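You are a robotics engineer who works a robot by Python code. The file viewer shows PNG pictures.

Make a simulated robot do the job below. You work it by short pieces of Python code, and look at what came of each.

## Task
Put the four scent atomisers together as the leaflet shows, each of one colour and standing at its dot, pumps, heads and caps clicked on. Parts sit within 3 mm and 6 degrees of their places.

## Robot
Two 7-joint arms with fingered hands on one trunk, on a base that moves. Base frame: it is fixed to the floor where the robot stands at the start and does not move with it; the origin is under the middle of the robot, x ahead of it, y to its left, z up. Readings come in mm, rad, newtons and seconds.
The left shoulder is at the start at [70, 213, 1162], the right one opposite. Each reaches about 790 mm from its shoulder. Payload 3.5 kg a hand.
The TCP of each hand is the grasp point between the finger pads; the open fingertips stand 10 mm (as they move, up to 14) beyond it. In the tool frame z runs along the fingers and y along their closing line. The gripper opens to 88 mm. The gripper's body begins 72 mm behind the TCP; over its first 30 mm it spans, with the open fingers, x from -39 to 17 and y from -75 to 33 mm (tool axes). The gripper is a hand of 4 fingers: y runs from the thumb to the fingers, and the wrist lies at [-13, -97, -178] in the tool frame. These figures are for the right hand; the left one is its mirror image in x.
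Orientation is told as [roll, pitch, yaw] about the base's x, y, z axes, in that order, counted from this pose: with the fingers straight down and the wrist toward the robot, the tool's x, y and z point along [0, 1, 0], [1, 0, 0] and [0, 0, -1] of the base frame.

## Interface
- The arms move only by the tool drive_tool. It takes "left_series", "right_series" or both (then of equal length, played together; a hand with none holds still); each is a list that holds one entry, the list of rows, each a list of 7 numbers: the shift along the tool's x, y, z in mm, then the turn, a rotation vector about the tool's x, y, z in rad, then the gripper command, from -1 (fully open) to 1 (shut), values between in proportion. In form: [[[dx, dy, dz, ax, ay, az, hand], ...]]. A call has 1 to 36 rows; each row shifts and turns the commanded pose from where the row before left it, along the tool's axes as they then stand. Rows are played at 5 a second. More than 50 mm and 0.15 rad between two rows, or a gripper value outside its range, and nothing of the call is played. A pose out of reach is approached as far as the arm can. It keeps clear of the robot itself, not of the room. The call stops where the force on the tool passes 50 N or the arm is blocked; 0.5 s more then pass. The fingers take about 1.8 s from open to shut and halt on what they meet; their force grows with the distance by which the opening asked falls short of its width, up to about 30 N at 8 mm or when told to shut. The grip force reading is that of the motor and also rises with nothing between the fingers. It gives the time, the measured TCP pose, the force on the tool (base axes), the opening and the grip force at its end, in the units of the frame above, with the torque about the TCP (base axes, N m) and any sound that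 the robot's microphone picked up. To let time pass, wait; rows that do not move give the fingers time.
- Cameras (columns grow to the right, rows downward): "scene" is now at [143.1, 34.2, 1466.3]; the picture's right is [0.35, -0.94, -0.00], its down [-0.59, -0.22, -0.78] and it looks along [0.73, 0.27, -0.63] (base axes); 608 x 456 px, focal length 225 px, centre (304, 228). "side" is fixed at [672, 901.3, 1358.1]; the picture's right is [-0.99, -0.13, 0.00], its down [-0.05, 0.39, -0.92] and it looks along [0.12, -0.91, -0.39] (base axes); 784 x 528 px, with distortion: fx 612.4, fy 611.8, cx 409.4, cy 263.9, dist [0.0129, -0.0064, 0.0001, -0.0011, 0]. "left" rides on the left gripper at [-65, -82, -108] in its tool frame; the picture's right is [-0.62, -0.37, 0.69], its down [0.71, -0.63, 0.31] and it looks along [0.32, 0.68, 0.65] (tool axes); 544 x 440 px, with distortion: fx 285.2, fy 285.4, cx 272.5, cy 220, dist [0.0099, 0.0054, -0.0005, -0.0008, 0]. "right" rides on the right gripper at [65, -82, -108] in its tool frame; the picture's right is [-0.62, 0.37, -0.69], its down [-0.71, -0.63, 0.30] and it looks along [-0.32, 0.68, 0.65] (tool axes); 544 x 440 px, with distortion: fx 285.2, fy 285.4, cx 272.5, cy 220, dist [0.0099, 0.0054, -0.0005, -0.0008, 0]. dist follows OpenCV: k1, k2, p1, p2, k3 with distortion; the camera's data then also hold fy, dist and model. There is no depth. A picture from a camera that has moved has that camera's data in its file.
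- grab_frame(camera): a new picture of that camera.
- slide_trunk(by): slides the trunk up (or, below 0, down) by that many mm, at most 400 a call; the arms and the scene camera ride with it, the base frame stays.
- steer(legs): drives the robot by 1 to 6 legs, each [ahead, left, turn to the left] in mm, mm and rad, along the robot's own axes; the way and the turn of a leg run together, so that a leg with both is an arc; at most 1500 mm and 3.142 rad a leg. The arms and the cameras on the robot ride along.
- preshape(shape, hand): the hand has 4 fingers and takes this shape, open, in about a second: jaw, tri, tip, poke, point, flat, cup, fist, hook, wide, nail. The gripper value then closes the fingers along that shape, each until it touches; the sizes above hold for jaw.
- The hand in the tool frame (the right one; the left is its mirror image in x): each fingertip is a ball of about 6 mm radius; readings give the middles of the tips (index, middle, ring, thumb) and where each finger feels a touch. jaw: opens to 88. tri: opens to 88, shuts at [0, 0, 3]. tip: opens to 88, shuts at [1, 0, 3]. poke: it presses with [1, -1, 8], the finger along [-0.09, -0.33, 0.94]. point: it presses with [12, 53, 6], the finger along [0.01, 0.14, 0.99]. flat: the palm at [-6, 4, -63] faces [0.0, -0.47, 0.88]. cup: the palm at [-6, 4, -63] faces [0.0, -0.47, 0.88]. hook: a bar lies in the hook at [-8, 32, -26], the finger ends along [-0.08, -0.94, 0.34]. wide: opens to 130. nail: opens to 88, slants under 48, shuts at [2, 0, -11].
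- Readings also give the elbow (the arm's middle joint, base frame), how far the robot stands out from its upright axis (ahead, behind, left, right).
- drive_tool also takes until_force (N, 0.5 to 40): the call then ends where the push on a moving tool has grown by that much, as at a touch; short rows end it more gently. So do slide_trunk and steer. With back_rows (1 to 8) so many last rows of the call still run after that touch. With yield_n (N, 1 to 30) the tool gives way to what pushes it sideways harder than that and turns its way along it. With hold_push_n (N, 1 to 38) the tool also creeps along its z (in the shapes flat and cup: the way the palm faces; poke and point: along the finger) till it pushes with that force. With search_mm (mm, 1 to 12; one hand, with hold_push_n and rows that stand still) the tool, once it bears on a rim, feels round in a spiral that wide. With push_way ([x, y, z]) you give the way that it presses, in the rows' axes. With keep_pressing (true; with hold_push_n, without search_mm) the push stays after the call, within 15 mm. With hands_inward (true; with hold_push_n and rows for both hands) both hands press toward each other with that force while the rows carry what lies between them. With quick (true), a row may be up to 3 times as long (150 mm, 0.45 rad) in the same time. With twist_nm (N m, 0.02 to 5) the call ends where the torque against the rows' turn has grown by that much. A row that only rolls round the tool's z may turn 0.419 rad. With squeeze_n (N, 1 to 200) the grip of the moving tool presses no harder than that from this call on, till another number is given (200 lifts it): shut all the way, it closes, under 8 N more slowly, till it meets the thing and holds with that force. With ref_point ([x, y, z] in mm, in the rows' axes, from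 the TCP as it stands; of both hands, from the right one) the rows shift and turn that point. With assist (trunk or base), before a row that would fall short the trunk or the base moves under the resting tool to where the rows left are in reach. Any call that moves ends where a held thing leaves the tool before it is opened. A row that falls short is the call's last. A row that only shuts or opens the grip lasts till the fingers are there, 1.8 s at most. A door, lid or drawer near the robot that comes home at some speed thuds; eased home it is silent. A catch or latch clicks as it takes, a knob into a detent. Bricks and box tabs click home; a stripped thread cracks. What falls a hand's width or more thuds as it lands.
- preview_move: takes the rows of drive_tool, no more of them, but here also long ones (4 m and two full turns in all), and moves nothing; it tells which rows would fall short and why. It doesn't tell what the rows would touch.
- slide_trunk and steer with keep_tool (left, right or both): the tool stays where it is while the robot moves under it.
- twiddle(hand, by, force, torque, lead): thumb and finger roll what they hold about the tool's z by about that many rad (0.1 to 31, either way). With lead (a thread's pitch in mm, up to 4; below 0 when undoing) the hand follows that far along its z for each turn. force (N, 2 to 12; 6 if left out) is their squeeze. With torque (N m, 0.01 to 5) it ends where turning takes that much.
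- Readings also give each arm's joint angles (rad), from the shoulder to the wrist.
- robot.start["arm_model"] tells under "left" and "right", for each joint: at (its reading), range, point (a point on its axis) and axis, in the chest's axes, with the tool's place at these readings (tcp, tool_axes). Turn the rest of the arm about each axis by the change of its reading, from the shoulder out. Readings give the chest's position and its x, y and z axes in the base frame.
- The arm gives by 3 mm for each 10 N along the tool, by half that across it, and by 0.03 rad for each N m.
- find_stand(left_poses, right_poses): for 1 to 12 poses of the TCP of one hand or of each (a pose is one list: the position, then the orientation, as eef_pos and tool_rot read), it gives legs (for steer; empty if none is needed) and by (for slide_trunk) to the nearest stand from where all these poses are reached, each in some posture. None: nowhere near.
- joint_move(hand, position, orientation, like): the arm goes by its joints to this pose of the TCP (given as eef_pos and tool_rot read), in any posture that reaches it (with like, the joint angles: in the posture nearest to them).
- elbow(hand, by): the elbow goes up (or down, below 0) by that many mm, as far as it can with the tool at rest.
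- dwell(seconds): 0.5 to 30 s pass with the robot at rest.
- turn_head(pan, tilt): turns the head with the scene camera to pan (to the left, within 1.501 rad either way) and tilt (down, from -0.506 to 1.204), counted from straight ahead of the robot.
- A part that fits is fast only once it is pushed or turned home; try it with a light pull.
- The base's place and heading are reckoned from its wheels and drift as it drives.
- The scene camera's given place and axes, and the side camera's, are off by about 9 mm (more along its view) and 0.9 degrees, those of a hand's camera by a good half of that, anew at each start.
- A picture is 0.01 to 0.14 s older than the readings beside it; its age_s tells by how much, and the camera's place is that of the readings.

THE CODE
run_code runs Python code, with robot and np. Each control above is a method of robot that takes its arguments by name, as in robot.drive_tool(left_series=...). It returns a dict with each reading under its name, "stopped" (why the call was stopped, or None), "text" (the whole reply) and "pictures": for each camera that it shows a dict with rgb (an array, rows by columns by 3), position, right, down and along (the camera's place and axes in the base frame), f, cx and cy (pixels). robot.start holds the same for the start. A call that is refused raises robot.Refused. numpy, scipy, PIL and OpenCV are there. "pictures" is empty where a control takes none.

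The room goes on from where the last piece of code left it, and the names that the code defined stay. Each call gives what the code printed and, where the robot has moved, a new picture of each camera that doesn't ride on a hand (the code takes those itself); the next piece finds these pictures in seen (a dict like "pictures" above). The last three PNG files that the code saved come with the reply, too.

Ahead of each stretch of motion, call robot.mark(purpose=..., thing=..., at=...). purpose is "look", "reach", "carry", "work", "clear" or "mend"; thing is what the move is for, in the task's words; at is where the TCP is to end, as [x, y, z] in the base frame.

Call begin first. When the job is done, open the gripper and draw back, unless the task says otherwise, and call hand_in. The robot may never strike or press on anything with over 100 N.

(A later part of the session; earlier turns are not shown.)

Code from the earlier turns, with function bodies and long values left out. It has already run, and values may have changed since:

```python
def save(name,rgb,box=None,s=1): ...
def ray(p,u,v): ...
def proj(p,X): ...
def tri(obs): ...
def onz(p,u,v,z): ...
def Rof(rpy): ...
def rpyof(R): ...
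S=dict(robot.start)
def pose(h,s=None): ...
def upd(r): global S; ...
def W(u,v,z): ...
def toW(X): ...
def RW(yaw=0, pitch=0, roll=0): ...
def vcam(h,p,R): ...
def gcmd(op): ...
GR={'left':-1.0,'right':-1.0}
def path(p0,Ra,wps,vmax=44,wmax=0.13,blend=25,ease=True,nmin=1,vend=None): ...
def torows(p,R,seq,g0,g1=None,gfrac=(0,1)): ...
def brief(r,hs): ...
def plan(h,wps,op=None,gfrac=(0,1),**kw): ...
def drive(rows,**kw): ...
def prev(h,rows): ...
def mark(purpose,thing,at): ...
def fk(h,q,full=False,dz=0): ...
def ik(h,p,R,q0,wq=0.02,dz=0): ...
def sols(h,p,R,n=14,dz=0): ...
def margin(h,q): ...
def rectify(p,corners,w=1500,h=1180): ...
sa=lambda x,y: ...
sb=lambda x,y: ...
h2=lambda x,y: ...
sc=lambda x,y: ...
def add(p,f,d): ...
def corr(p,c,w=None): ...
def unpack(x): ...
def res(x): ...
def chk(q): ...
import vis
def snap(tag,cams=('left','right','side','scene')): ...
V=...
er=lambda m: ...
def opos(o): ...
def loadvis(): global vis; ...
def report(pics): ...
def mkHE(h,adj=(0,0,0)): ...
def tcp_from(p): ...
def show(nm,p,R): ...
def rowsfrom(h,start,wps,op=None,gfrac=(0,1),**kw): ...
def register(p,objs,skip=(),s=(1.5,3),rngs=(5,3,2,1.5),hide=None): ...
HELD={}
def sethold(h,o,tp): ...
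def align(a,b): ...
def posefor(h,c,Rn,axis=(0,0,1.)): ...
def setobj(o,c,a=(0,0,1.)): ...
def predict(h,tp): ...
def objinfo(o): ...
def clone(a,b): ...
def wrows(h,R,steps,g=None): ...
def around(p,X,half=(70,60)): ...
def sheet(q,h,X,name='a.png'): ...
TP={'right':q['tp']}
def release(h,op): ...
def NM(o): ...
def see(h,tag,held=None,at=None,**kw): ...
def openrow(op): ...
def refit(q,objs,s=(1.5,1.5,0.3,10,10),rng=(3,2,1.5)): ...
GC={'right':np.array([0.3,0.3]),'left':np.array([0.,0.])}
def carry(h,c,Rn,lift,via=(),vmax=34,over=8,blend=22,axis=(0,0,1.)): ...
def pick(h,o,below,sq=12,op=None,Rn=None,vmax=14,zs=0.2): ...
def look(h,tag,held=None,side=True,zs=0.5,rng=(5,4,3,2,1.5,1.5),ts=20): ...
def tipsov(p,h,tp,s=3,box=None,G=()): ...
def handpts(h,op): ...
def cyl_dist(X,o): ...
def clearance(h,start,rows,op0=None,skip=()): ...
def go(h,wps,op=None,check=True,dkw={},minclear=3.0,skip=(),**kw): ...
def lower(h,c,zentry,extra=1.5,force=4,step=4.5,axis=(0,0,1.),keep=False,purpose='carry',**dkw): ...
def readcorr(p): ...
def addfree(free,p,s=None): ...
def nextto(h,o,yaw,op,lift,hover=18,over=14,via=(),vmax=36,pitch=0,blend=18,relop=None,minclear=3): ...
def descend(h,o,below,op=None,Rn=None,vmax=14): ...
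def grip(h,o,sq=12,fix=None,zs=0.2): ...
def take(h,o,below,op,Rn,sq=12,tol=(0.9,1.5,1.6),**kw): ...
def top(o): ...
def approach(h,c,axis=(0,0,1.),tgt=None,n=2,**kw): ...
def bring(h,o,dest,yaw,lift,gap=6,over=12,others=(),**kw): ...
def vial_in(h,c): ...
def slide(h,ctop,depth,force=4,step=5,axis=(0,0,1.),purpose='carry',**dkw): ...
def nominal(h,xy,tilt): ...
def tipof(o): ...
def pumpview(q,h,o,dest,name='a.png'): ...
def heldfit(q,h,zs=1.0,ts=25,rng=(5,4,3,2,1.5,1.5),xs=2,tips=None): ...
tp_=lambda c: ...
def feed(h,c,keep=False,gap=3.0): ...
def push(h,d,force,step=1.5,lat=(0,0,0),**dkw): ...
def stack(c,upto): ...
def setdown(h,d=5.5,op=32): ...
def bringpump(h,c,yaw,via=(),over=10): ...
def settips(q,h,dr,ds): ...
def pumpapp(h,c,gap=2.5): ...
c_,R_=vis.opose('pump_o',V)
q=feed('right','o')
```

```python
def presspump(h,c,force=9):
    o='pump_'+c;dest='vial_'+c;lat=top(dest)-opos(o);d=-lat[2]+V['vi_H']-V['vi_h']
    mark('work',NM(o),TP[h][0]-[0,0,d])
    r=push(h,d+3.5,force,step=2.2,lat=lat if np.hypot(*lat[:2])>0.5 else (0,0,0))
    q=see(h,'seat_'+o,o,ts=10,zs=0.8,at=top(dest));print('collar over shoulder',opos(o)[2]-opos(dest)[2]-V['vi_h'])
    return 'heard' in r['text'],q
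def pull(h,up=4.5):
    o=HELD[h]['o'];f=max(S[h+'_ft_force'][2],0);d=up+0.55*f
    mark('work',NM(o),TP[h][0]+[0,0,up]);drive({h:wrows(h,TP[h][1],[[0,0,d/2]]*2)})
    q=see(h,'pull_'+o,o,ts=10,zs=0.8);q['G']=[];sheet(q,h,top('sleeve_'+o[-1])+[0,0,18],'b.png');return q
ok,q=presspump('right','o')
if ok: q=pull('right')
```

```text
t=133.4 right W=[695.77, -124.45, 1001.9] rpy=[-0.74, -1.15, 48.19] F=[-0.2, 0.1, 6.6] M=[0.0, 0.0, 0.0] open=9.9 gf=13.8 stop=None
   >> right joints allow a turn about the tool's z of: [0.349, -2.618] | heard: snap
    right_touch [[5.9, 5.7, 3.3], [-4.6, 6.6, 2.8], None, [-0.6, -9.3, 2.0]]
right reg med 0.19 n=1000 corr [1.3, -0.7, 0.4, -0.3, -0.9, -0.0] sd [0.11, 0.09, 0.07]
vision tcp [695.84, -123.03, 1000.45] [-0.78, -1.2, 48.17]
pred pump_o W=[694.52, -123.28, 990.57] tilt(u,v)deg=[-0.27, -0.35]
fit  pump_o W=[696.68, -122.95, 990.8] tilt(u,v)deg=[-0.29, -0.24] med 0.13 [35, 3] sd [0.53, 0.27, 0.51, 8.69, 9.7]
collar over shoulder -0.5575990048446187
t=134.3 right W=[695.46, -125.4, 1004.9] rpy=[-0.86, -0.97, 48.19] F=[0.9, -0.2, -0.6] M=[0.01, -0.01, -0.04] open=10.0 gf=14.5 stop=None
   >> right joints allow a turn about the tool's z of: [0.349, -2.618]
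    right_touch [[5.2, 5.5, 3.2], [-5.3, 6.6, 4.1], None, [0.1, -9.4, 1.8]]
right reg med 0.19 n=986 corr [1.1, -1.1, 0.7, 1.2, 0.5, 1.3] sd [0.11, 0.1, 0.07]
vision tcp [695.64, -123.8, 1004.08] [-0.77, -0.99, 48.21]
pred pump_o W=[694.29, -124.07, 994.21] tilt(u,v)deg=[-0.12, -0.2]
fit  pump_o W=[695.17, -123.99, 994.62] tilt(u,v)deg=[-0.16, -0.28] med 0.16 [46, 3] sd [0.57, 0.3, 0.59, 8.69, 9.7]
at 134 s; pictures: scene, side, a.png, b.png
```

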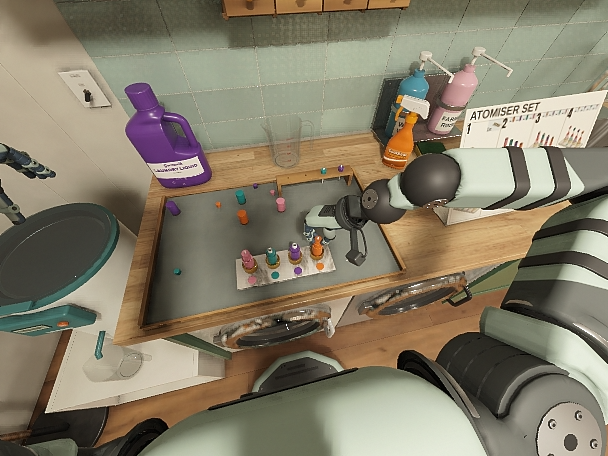

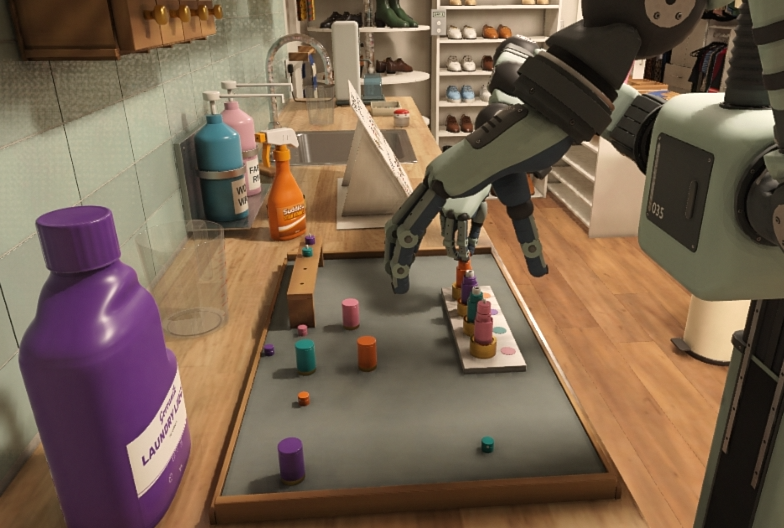

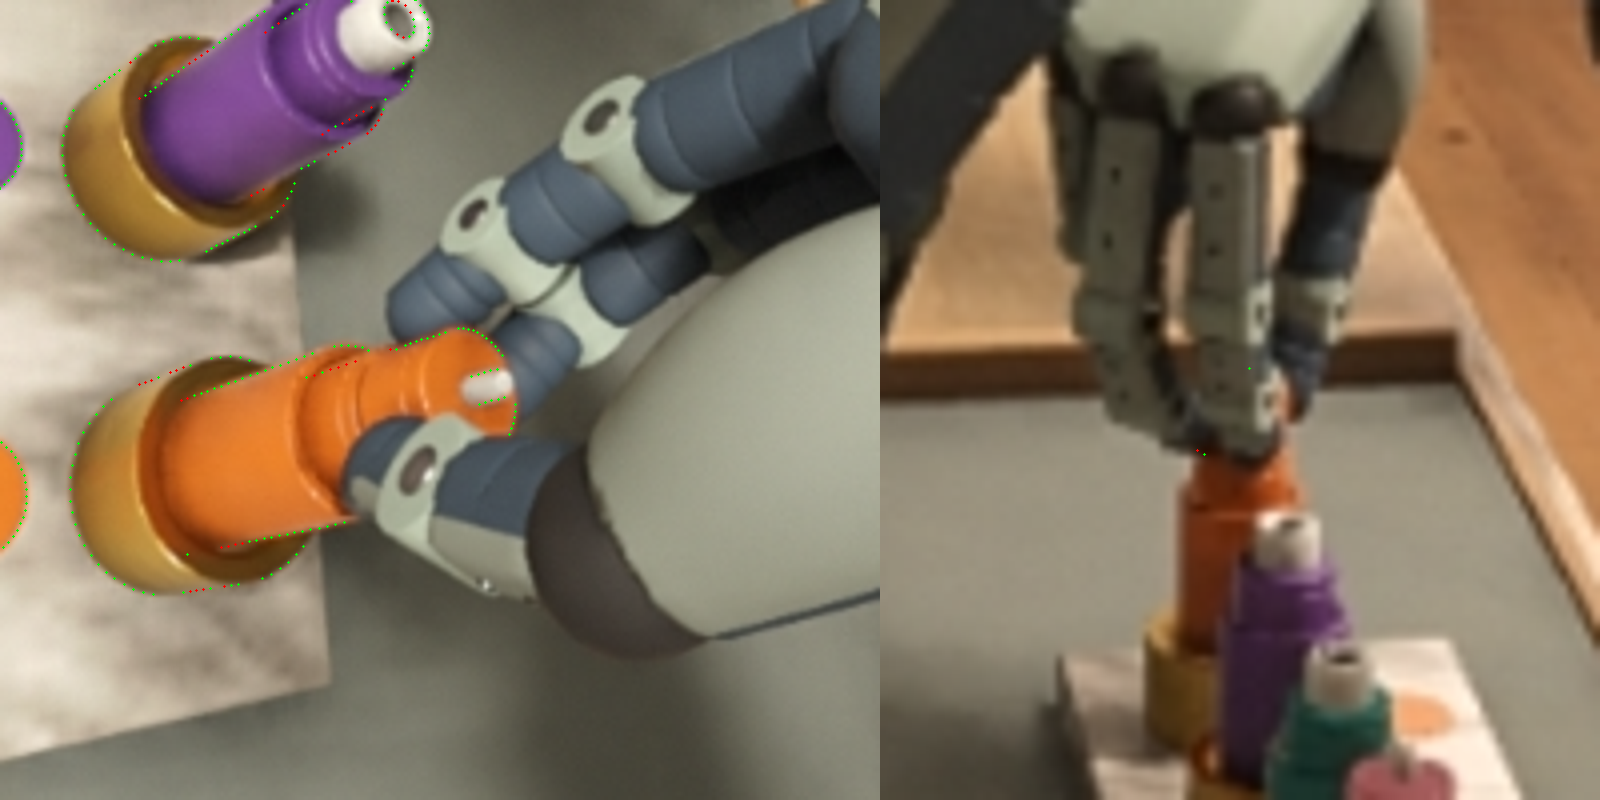

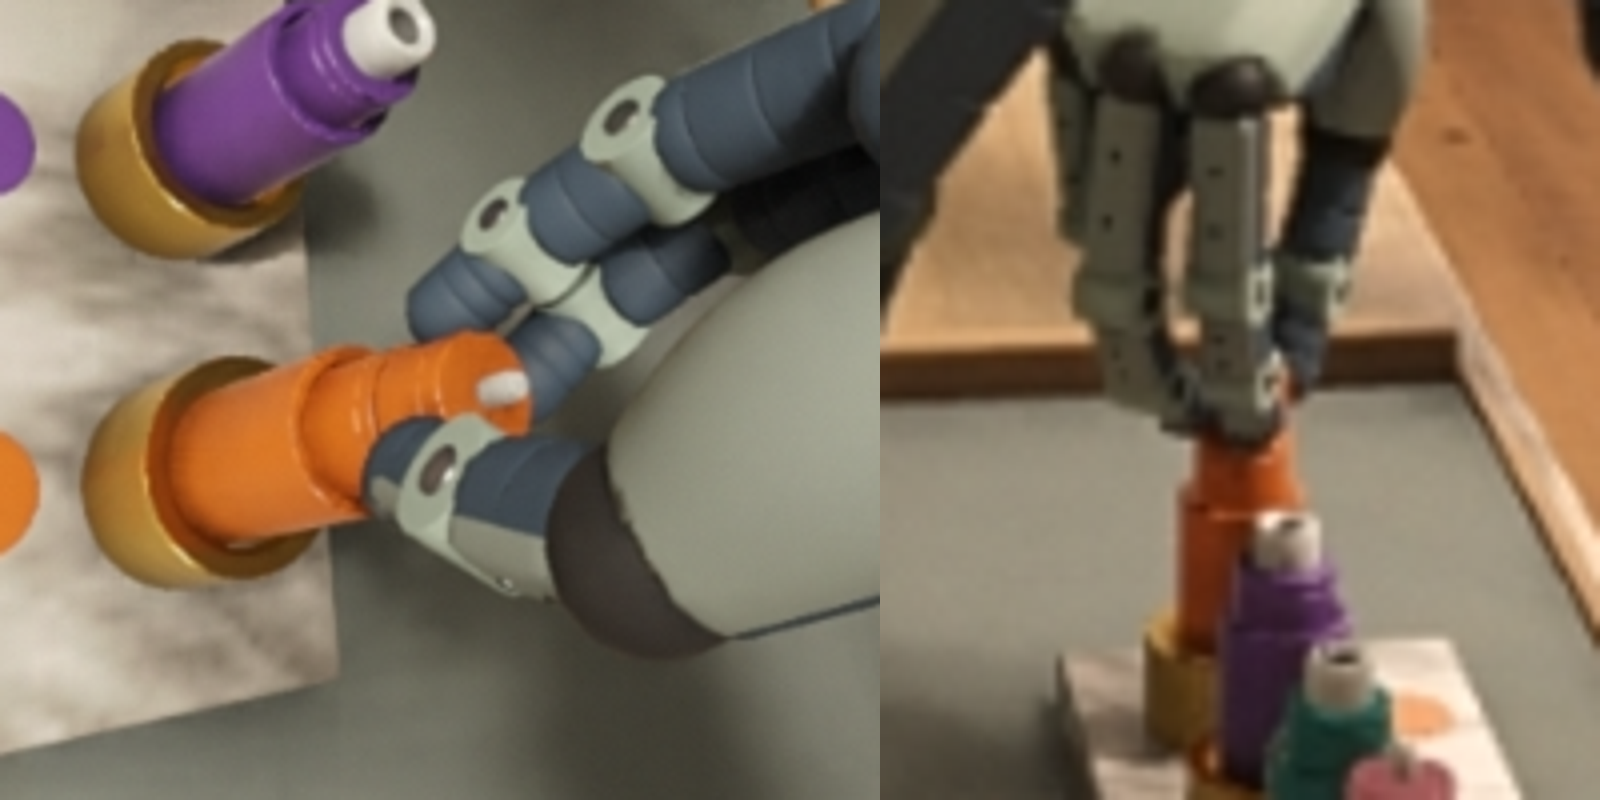

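```python
def finishpump(h,c):
    setdown(h,5.0);stack(c,1)
    q=see(h,'rel_pump_'+c);refit(q,['pump_'+c,'vial_'+c,'sleeve_'+c],s=(0.7,0.7,0.7,4,4));sheet(q,h,top('vial_'+c),'c.png');return q
q=finishpump('right','o')
q=nextto('right','pump_u',30,32,32,hover=19,over=18,vmax=44)
refit(q,['pump_u','pump_t'],s=(0.6,0.6,0.2,3,3));print('elbow',toW(S['right_elbow']))
q=take('right','pump_u',0.8,28,RW(30),sq=14,tol=(1.0,1.4,1.1),zs=0.4)
assert 6<S['right_opening']<16
nominal('right',(0.6,-0.6),(-0.8,1.0))
q=bringpump('right','u',42)
```

```text
t=135.0 right W=[696.14, -123.71, 1001.5] rpy=[-0.86, -1.09, 48.19] F=[0.1, 0.0, 2.0] M=[0.05, -0.03, -0.01] open=10.0 gf=14.3 stop=None
   >> right joints allow a turn about the tool's z of: [0.349, -2.618]
    right_touch [[4.5, 6.0, 3.2], [-5.5, 7.0, 2.6], None, [0.3, -9.4, 1.8]]
t=136.5 right W=[695.64, -125.04, 1001.7] rpy=[-0.86, -0.97, 48.19] F=[-0.6, -0.3, -1.0] M=[0.0, -0.02, -0.03] open=32.6 gf=0.0 stop=None
   >> right joints allow a turn about the tool's z of: [0.349, -2.618]
right reg med 0.19 n=1072 corr [1.4, -0.0, 1.6, 1.0, -0.9, 1.4] sd [0.1, 0.09, 0.07]
vision tcp [696.0, -124.03, 1000.23] [-0.77, -1.0, 48.21]
refit pump_o W=[694.45, -124.17, 991.82] tilt(u,v)deg=[-0.01, -0.02] [51, 10]
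refit vial_o W=[694.48, -123.99, 934.69] tilt(u,v)deg=[-0.02, -0.01] [19, 6]
refit sleeve_o W=[695.13, -124.1, 931.17] tilt(u,v)deg=[0.01, -0.05] [40, 21]
clear [(6.2, 'pump_o', 1), (9.0, 'vial_o', 1), (14.7, 'pump_u', 10), (16.1, 'sleeve_o', 1)]
t=138.9 right W=[940.21, -262.35, 1008.9] rpy=[0.0, 0.34, 30.02] F=[-0.2, 0.0, 0.6] M=[0.0, 0.02, 0.01] open=32.2 gf=0.1 stop=None
   >> right joints allow a turn about the tool's z of: [1.745, -1.047]
right reg med 0.36 n=137 corr [-0.7, -0.0, -0.6, -0.6, -0.2, 0.7] sd [0.25, 0.25, 0.27]
vision tcp [938.79, -261.72, 1008.38] [0.02, 0.33, 30.09]
target     [939.17, -261.29, 1007.02] [0.0, 0.0, 30.0]
refit pump_u W=[939.11, -260.79, 976.8] tilt(u,v)deg=[0.0, -0.0] [72, 22]
refit pump_t W=[939.63, -206.5, 976.64] tilt(u,v)deg=[-0.01, -0.02] [65, 24]
elbow [ 600.9 -404.4 1246.7]
t=139.9 right W=[939.24, -261.21, 990.2] rpy=[-0.29, 0.06, 30.14] F=[-1.1, 0.3, 0.6] M=[0.0, 0.0, 0.0] open=28.0 gf=0.0 stop=None
   >> right joints allow a turn about the tool's z of: [1.745, -1.047]
right reg med 0.13 n=134 corr [-0.4, -0.3, 2.5, 0.6, -0.7, 1.9] sd [0.23, 0.23, 0.25]
vision tcp [939.36, -260.68, 987.51] [-0.3, 0.04, 30.06]
left to go (tool) [-0.17, 0.13, 0.22]
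t=141.4 right W=[939.33, -261.23, 990.4] rpy=[-0.29, 0.06, 30.14] F=[-0.1, 0.1, 0.5] M=[-0.01, 0.0, 0.0] open=10.1 gf=9.5 stop=None
   >> right joints allow a turn about the tool's z of: [1.745, -1.047]
    right_touch [[4.5, 6.2, 3.1], [-6.5, 7.1, 2.6], None, [-0.3, -8.0, 1.6]]
right reg med 0.09 n=75 corr [-0.2, -0.2, 1.7, 0.6, -0.6, 1.2] sd [0.25, 0.24, 0.52]
vision tcp [938.96, -260.96, 988.37] [-0.33, 0.05, 30.08]
moved [-0.25, -0.78, -0.04] pump_u W=[938.86, -261.57, 976.76] tilt(u,v)deg=[-0.09, -0.41] [[7.2, 8.6, 3.7], [-7.7, 9.2, 3.3], [-21.9, -5.8, -49.3], [1.1, -12.8, 2.2]]
held pump_u origin in tool [-0.41, -0.39, 11.61] tilt deg [-0.63, -0.34]
clear [(6.0, 'vial_u', 14), (24.2, 'sleeve_u', 14), (27.6, 'pump_t', 1), (36.2, 'pump_o', 12)]
t=144.8 right W=[695.15, -68.64, 1061.8] rpy=[-0.63, -0.63, 41.94] F=[0.1, 0.0, -0.6] M=[-0.01, 0.02, -0.04] open=8.5 gf=9.9 stop=None
   >> right joints allow a turn about the tool's z of: [2.094, -2.793]
    right_touch [[4.5, 6.1, 2.6], [-7.5, 8.0, 3.5], None, [-0.2, -7.8, 3.0]]
target     [696.07, -68.72, 1060.66] [-0.75, -0.6, 42.0]
right reg med 0.17 n=927 corr [1.4, 0.6, 0.4, 0.5, 2.4, 1.0] sd [0.13, 0.13, 0.07]
vision tcp [695.9, -68.2, 1060.71] [-0.5, -0.72, 41.9]
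pred pump_u W=[695.65, -68.44, 1049.09] tilt(u,v)deg=[0.08, -0.27]
fit  pump_u W=[696.35, -68.86, 1048.93] tilt(u,v)deg=[0.68, 0.23] med 0.12 [65, 18] sd [0.2, 0.09, 0.34, 5.93, 16.42]
refit vial_u W=[695.94, -68.95, 934.62] tilt(u,v)deg=[-0.01, 0.0] [47, 29]
fit  pump_u W=[696.35, -68.85, 1048.93] tilt(u,v)deg=[0.68, 0.23] med 0.12 [65, 18] sd [0.2, 0.09, 0.34, 5.93, 16.42]
tip off [-0.11, -0.08, 5.97]
at 145 s; pictures: scene, side, c.png, b.png, a.png
```

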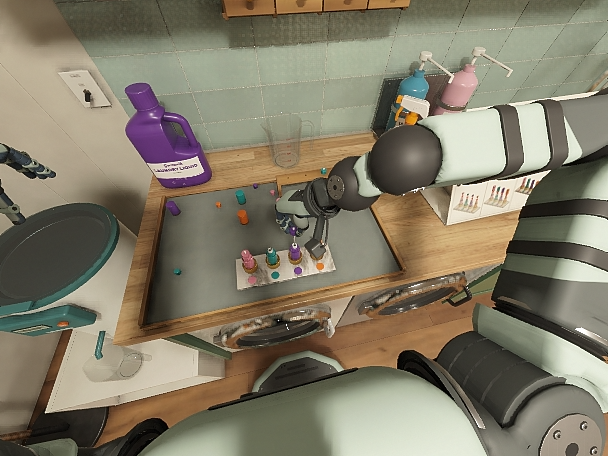

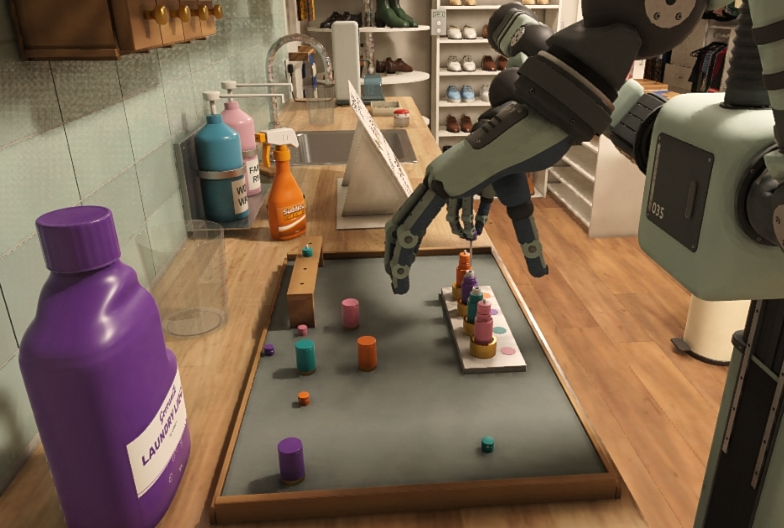

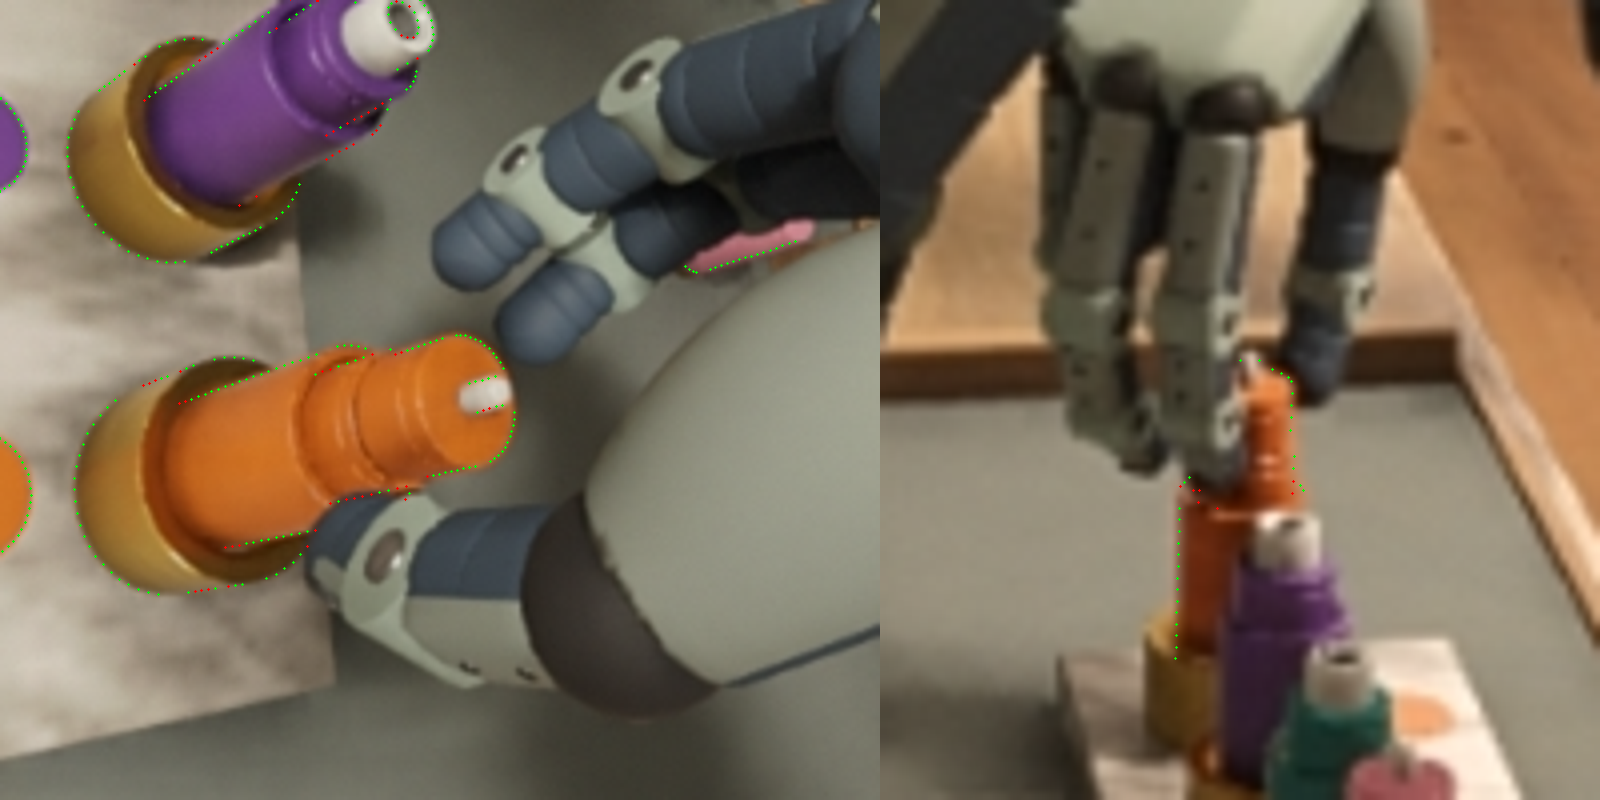

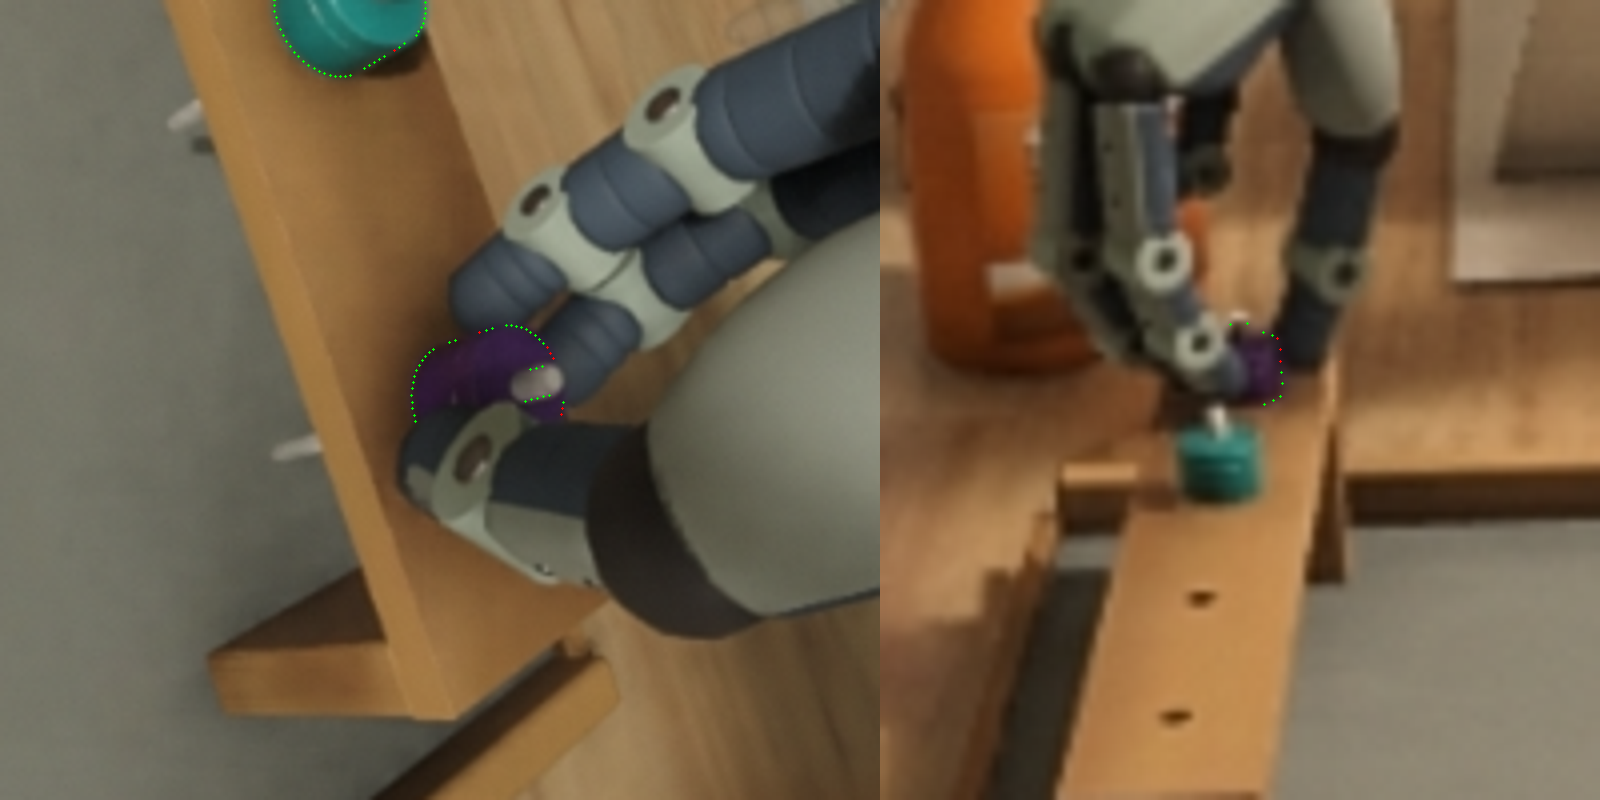

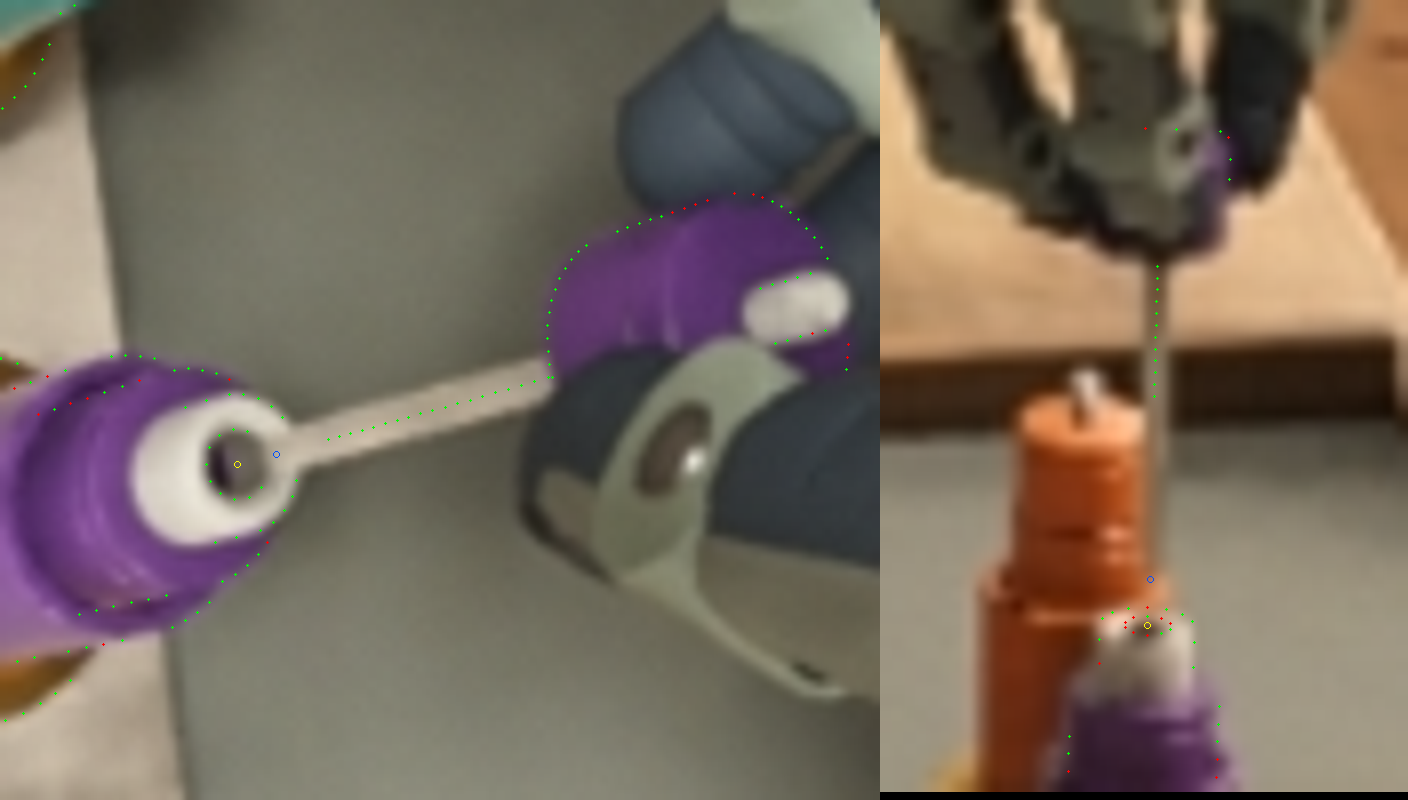

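```python
settips(q,'right',(-3,0),(4,0))
q=feed('right','u')
```

```text
fit  pump_u W=[696.23, -68.87, 1049.03] tilt(u,v)deg=[0.97, 0.21] med 0.13 [65, 17] sd [0.25, 0.1, 0.29, 3.01, 5.08]
tip off [-0.45, -0.09, 6.07]
held pump_u origin in tool [-0.62, -0.35, 11.69] tilt deg [-0.99, 1.57]
t=147.4 right W=[695.11, -68.33, 1014.7] rpy=[-1.03, -1.49, 41.94] F=[-0.1, 0.9, -0.7] M=[-0.01, 0.02, 0.02] open=8.4 gf=9.7 stop=None
   >> right joints allow a turn about the tool's z of: [2.094, -2.793]
    right_touch [[4.0, 5.8, 2.7], [-7.0, 7.3, 2.8], None, [-0.8, -9.2, 2.6]]
right reg med 0.19 n=1000 corr [0.7, -0.5, 1.7, -1.2, 1.1, 1.0] sd [0.1, 0.1, 0.05]
vision tcp [695.99, -67.41, 1014.91] [-1.0, -1.63, 41.94]
pred pump_u W=[696.52, -68.03, 1003.23] tilt(u,v)deg=[-0.04, -0.03]
fit  pump_u W=[696.21, -68.59, 1003.37] tilt(u,v)deg=[-0.04, -0.11] med 0.31 [47, 2] sd [0.31, 0.18, 0.34, 8.92, 9.75]
refit vial_u W=[695.98, -68.94, 934.61] tilt(u,v)deg=[-0.01, 0.01] [20, 20]
fit  pump_u W=[696.21, -68.59, 1003.37] tilt(u,v)deg=[-0.04, -0.11] med 0.31 [47, 2] sd [0.31, 0.18, 0.34, 8.92, 9.75]
collar off [0.24, 0.33, 4.91]
at 147 s; pictures: scene, side, a.png
```

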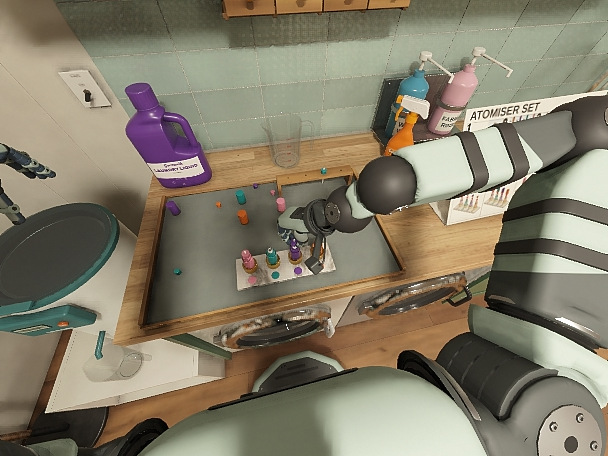

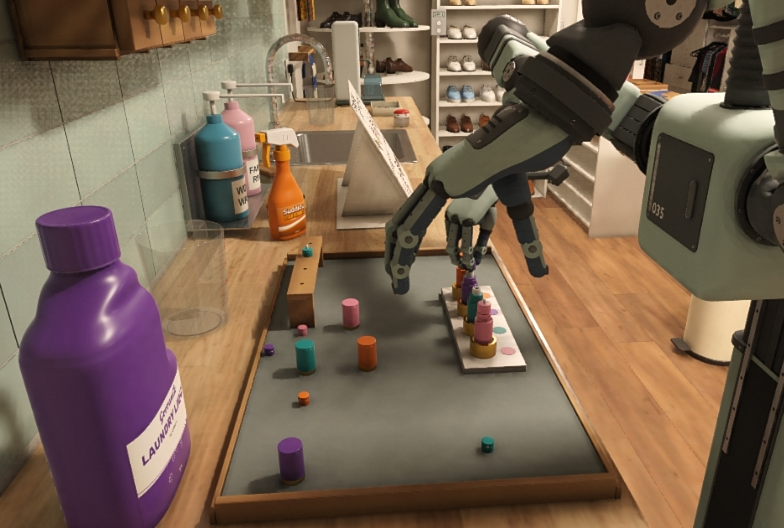

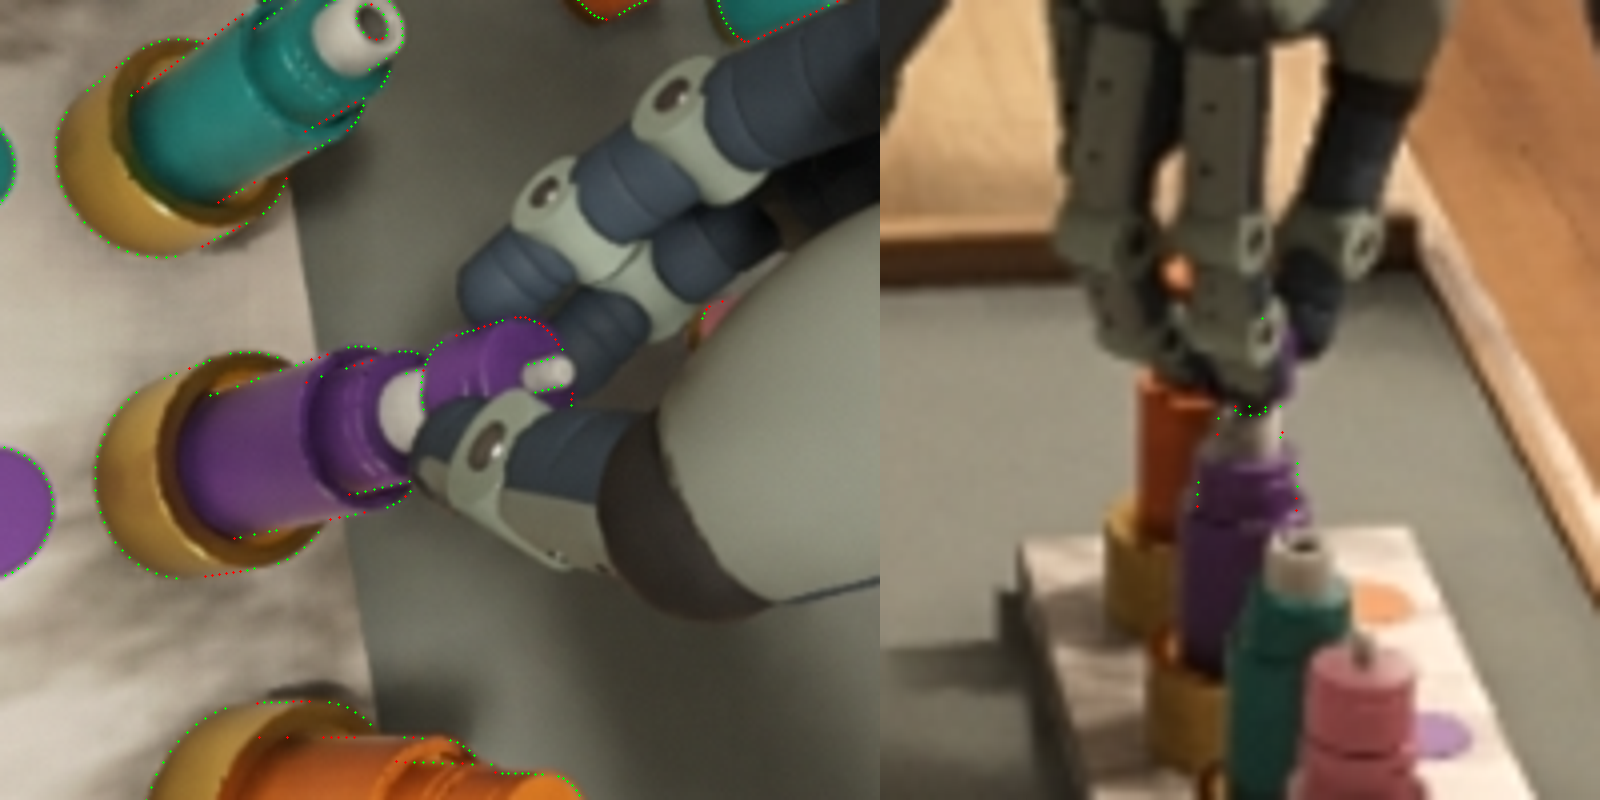

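```python
ok,q=presspump('right','u')
if ok: q=pull('right')
```

```text
t=149.3 right W=[694.01, -70.03, 1001.9] rpy=[-1.15, -1.72, 41.94] F=[-0.8, 0.3, 7.0] M=[-0.03, -0.02, -0.02] open=9.2 gf=14.4 stop=None
   >> right joints allow a turn about the tool's z of: [2.094, -2.793] | heard: snap
    right_touch [[4.2, 5.2, 2.7], [-7.5, 6.9, 3.4], None, [-0.4, -9.1, 3.0]]
right reg med 0.19 n=1017 corr [0.9, -0.4, 1.1, -0.0, 0.5, 0.7] sd [0.1, 0.1, 0.05]
vision tcp [695.63, -68.07, 1001.25] [-1.01, -1.84, 41.92]
pred pump_u W=[696.2, -68.67, 989.56] tilt(u,v)deg=[-0.21, -0.16]
fit  pump_u W=[697.77, -69.14, 989.93] tilt(u,v)deg=[-0.22, -0.19] med 0.21 [32, 1] sd [0.76, 0.28, 0.68, 9.21, 9.9]
collar over shoulder -1.2943414495856445
t=150.2 right W=[694.13, -69.95, 1006.9] rpy=[-0.8, -1.6, 42.0] F=[0.3, 0.2, -0.7] M=[0.04, -0.01, 0.01] open=9.2 gf=13.8 stop=None
   >> right joints allow a turn about the tool's z of: [2.094, -2.793]
    right_touch [[4.8, 4.9, 2.8], [-6.3, 7.2, 3.4], None, [-0.8, -8.9, 3.1]]
right reg med 0.18 n=1010 corr [0.2, -0.0, 0.7, 0.2, -0.3, 0.5] sd [0.1, 0.1, 0.05]
vision tcp [695.83, -68.72, 1005.31] [-0.96, -1.63, 41.93]
pred pump_u W=[696.36, -69.34, 993.63] tilt(u,v)deg=[-0.02, -0.06]
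fit  pump_u W=[696.05, -69.87, 993.77] tilt(u,v)deg=[-0.05, -0.07] med 0.48 [42, 1] sd [0.58, 0.25, 0.67, 9.43, 9.92]
at 150 s; pictures: scene, side, a.png, b.png
```

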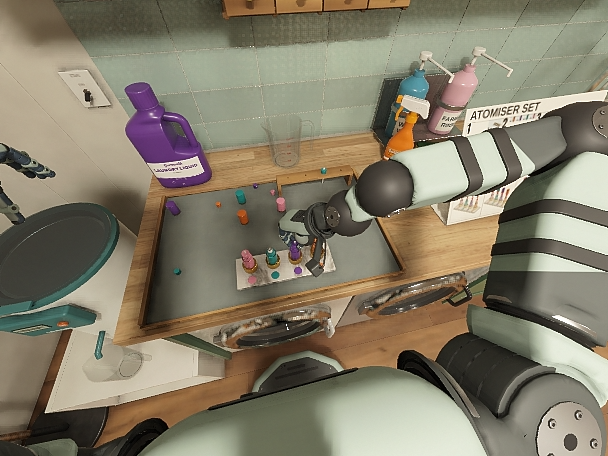

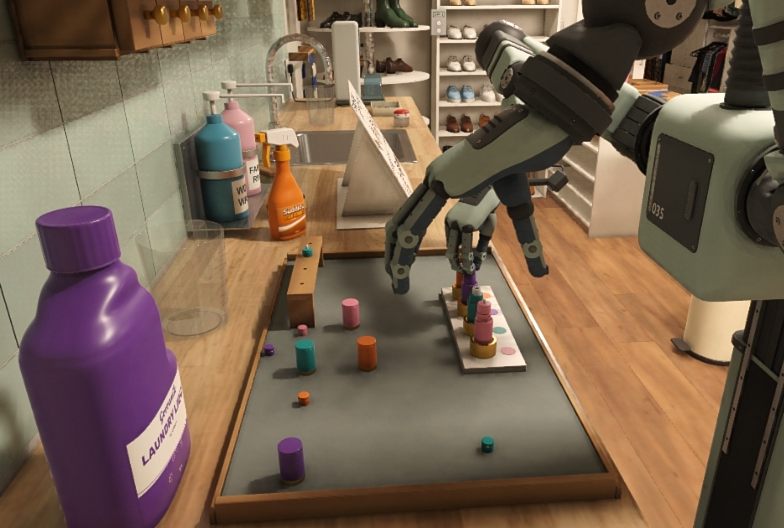

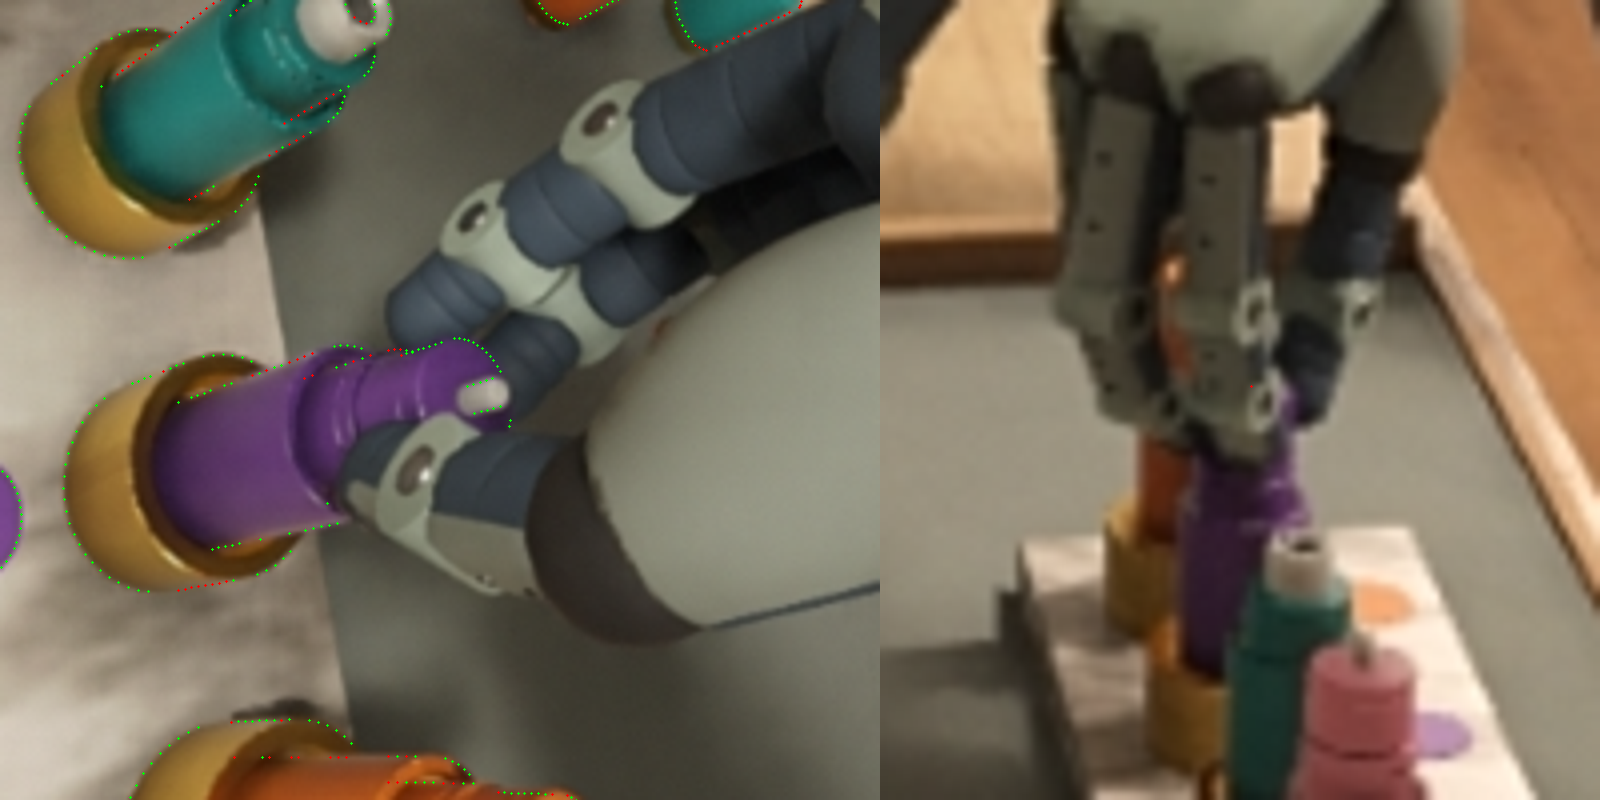

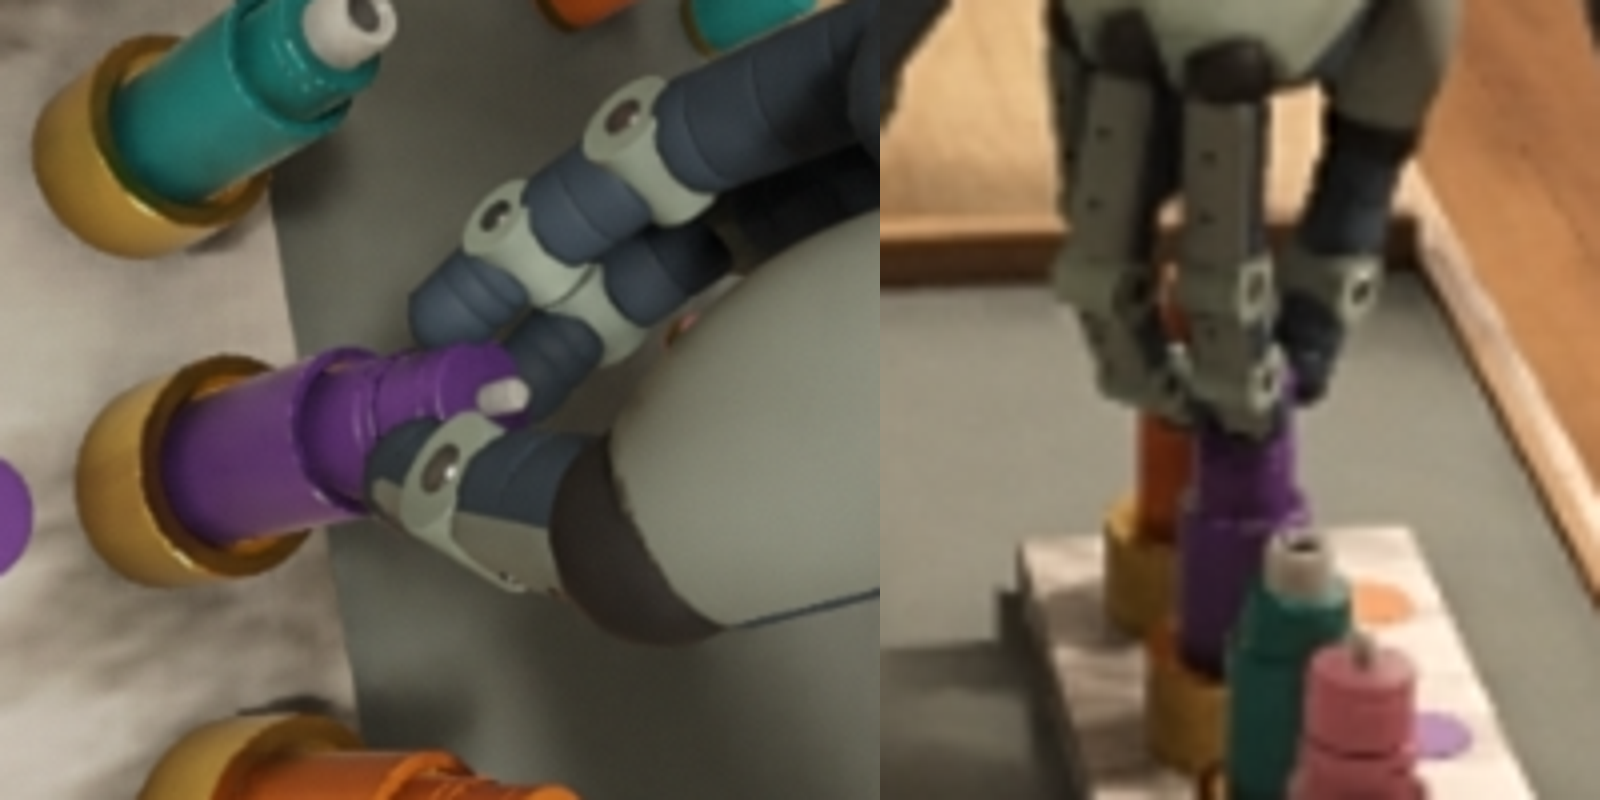

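```python
q=finishpump('right','u')
q=nextto('right','pump_t',30,32,32,hover=19,over=18,vmax=44)
refit(q,['pump_t'],s=(0.6,0.6,0.2,3,3));print('elbow',toW(S['right_elbow']))
q=take('right','pump_t',0.9,28,RW(30),sq=14,tol=(1.0,1.4,1.1),zs=0.4)
assert 6<S['right_opening']<16
nominal('right',(0.3,-0.6),(-1.0,1.2))
q=bringpump('right','t',38)
```

```text
t=150.9 right W=[696.12, -68.86, 1003.4] rpy=[-1.03, -1.66, 41.88] F=[-0.1, 0.1, 2.1] M=[0.02, -0.01, -0.01] open=9.2 gf=14.2 stop=None
   >> right joints allow a turn about the tool's z of: [2.094, -2.793]
    right_touch [[5.4, 5.3, 3.4], [-6.2, 7.0, 4.6], None, [-1.0, -9.1, 3.3]]
t=152.4 right W=[693.9, -69.18, 1001.7] rpy=[-1.03, -1.6, 41.94] F=[-0.6, -0.3, -0.1] M=[0.0, 0.0, -0.01] open=31.1 gf=0.0 stop=None
   >> right joints allow a turn about the tool's z of: [2.094, -2.793]
right reg med 0.19 n=1043 corr [0.7, -1.2, 0.8, -0.3, 0.7, 1.8] sd [0.09, 0.1, 0.05]
vision tcp [695.74, -68.98, 1001.23] [-0.96, -1.65, 41.95]
refit pump_u W=[696.18, -68.2, 991.61] tilt(u,v)deg=[0.0, -0.0] [51, 7]
refit vial_u W=[696.09, -68.54, 934.54] tilt(u,v)deg=[0.0, 0.07] [14, 4]
refit sleeve_u W=[696.37, -68.83, 930.8] tilt(u,v)deg=[-0.01, 0.02] [31, 8]
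clear [(7.6, 'pump_u', 1), (10.7, 'vial_u', 1), (14.7, 'pump_t', 10), (17.6, 'sleeve_u', 1)]
t=154.8 right W=[938.52, -208.97, 1008.5] rpy=[0.0, 0.17, 30.08] F=[0.8, 0.4, -0.1] M=[0.01, 0.01, 0.01] open=31.0 gf=0.1 stop=None
   >> right joints allow a turn about the tool's z of: [1.571, -1.047]
right reg med 0.25 n=134 corr [-0.3, -0.5, 0.4, -0.5, -0.4, 0.8] sd [0.21, 0.22, 0.22]
vision tcp [937.87, -206.77, 1007.09] [0.09, 0.16, 30.11]
target     [939.63, -206.5, 1006.94] [0.0, 0.0, 30.0]
refit pump_t W=[939.52, -206.5, 976.67] tilt(u,v)deg=[-0.01, -0.02] [69, 22]
elbow [ 615.  -383.  1249.4]
t=155.7 right W=[942.54, -206.6, 989.6] rpy=[-0.34, -0.29, 30.02] F=[-0.1, 0.4, 0.2] M=[-0.02, -0.01, 0.0] open=27.6 gf=0.1 stop=None
   >> right joints allow a turn about the tool's z of: [1.571, -1.047]
right reg med 0.34 n=119 corr [-0.0, 0.2, -0.2, 0.5, 1.8, 1.2] sd [0.21, 0.23, 0.23]
vision tcp [940.58, -205.78, 987.81] [-0.23, -0.19, 30.05]
left to go (tool) [-0.3, -0.89, 0.74]
t=157.4 right W=[942.4, -206.77, 989.6] rpy=[-0.34, -0.29, 30.02] F=[-0.9, 0.9, -0.1] M=[0.01, 0.01, -0.01] open=8.9 gf=13.6 stop=None
   >> right joints allow a turn about the tool's z of: [1.571, -1.047]
    right_touch [[5.4, 6.9, 3.0], [-4.9, 6.8, 2.7], None, [-0.2, -7.3, 2.5]]
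right reg med 0.38 n=52 corr [-0.1, 0.5, -0.6, -0.3, 1.7, 0.7] sd [0.46, 0.43, 0.38]
vision tcp [939.94, -206.49, 987.99] [-0.27, -0.13, 30.02]
moved [2.16, 0.58, 0.22] pump_t W=[941.67, -205.92, 976.89] tilt(u,v)deg=[-0.04, -0.11] [[8.1, 8.2, 2.9], [-7.8, 10.4, 2.6], [-21.2, -6.4, -50.9], [0.1, -10.4, 1.2]]
held pump_t origin in tool [-0.32, 1.76, 11.1] tilt deg [-0.34, 0.03]
clear [(6.0, 'vial_t', 14), (24.2, 'sleeve_t', 14), (36.0, 'pump_u', 12), (40.2, 'vial_u', 12)]
t=160.7 right W=[697.24, -8.94, 1059.3] rpy=[-0.63, -0.97, 37.99] F=[0.6, 0.2, 1.0] M=[-0.03, -0.03, 0.0] open=8.9 gf=14.2 stop=None
   >> right joints allow a turn about the tool's z of: [1.396, -2.793]
    right_touch [[4.5, 7.4, 2.6], [-5.0, 8.3, 2.5], None, [-0.5, -6.6, 2.4]]
target     [695.54, -12.76, 1060.14] [-0.8, -0.85, 38.01]
right reg med 0.15 n=649 corr [1.0, -1.6, 1.8, 1.2, 3.0, 0.5] sd [0.17, 0.15, 0.1]
vision tcp [697.84, -9.16, 1058.3] [-0.69, -1.06, 37.97]
pred pump_t W=[698.55, -8.79, 1047.21] tilt(u,v)deg=[-0.1, -0.22]
fit  pump_t W=[698.77, -8.39, 1048.07] tilt(u,v)deg=[1.94, 0.08] med 0.07 [52, 12] sd [0.29, 0.13, 0.46, 6.65, 20.03]
refit vial_t W=[696.45, -12.35, 934.61] tilt(u,v)deg=[-0.0, 0.0] [50, 23]
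fit  pump_t W=[698.78, -8.37, 1048.11] tilt(u,v)deg=[1.95, 0.09] med 0.07 [52, 12] sd [0.29, 0.13, 0.46, 6.64, 20.0]
tip off [0.82, 3.91, 5.18]
at 161 s; pictures: scene, side, c.png, b.png, a.png
```

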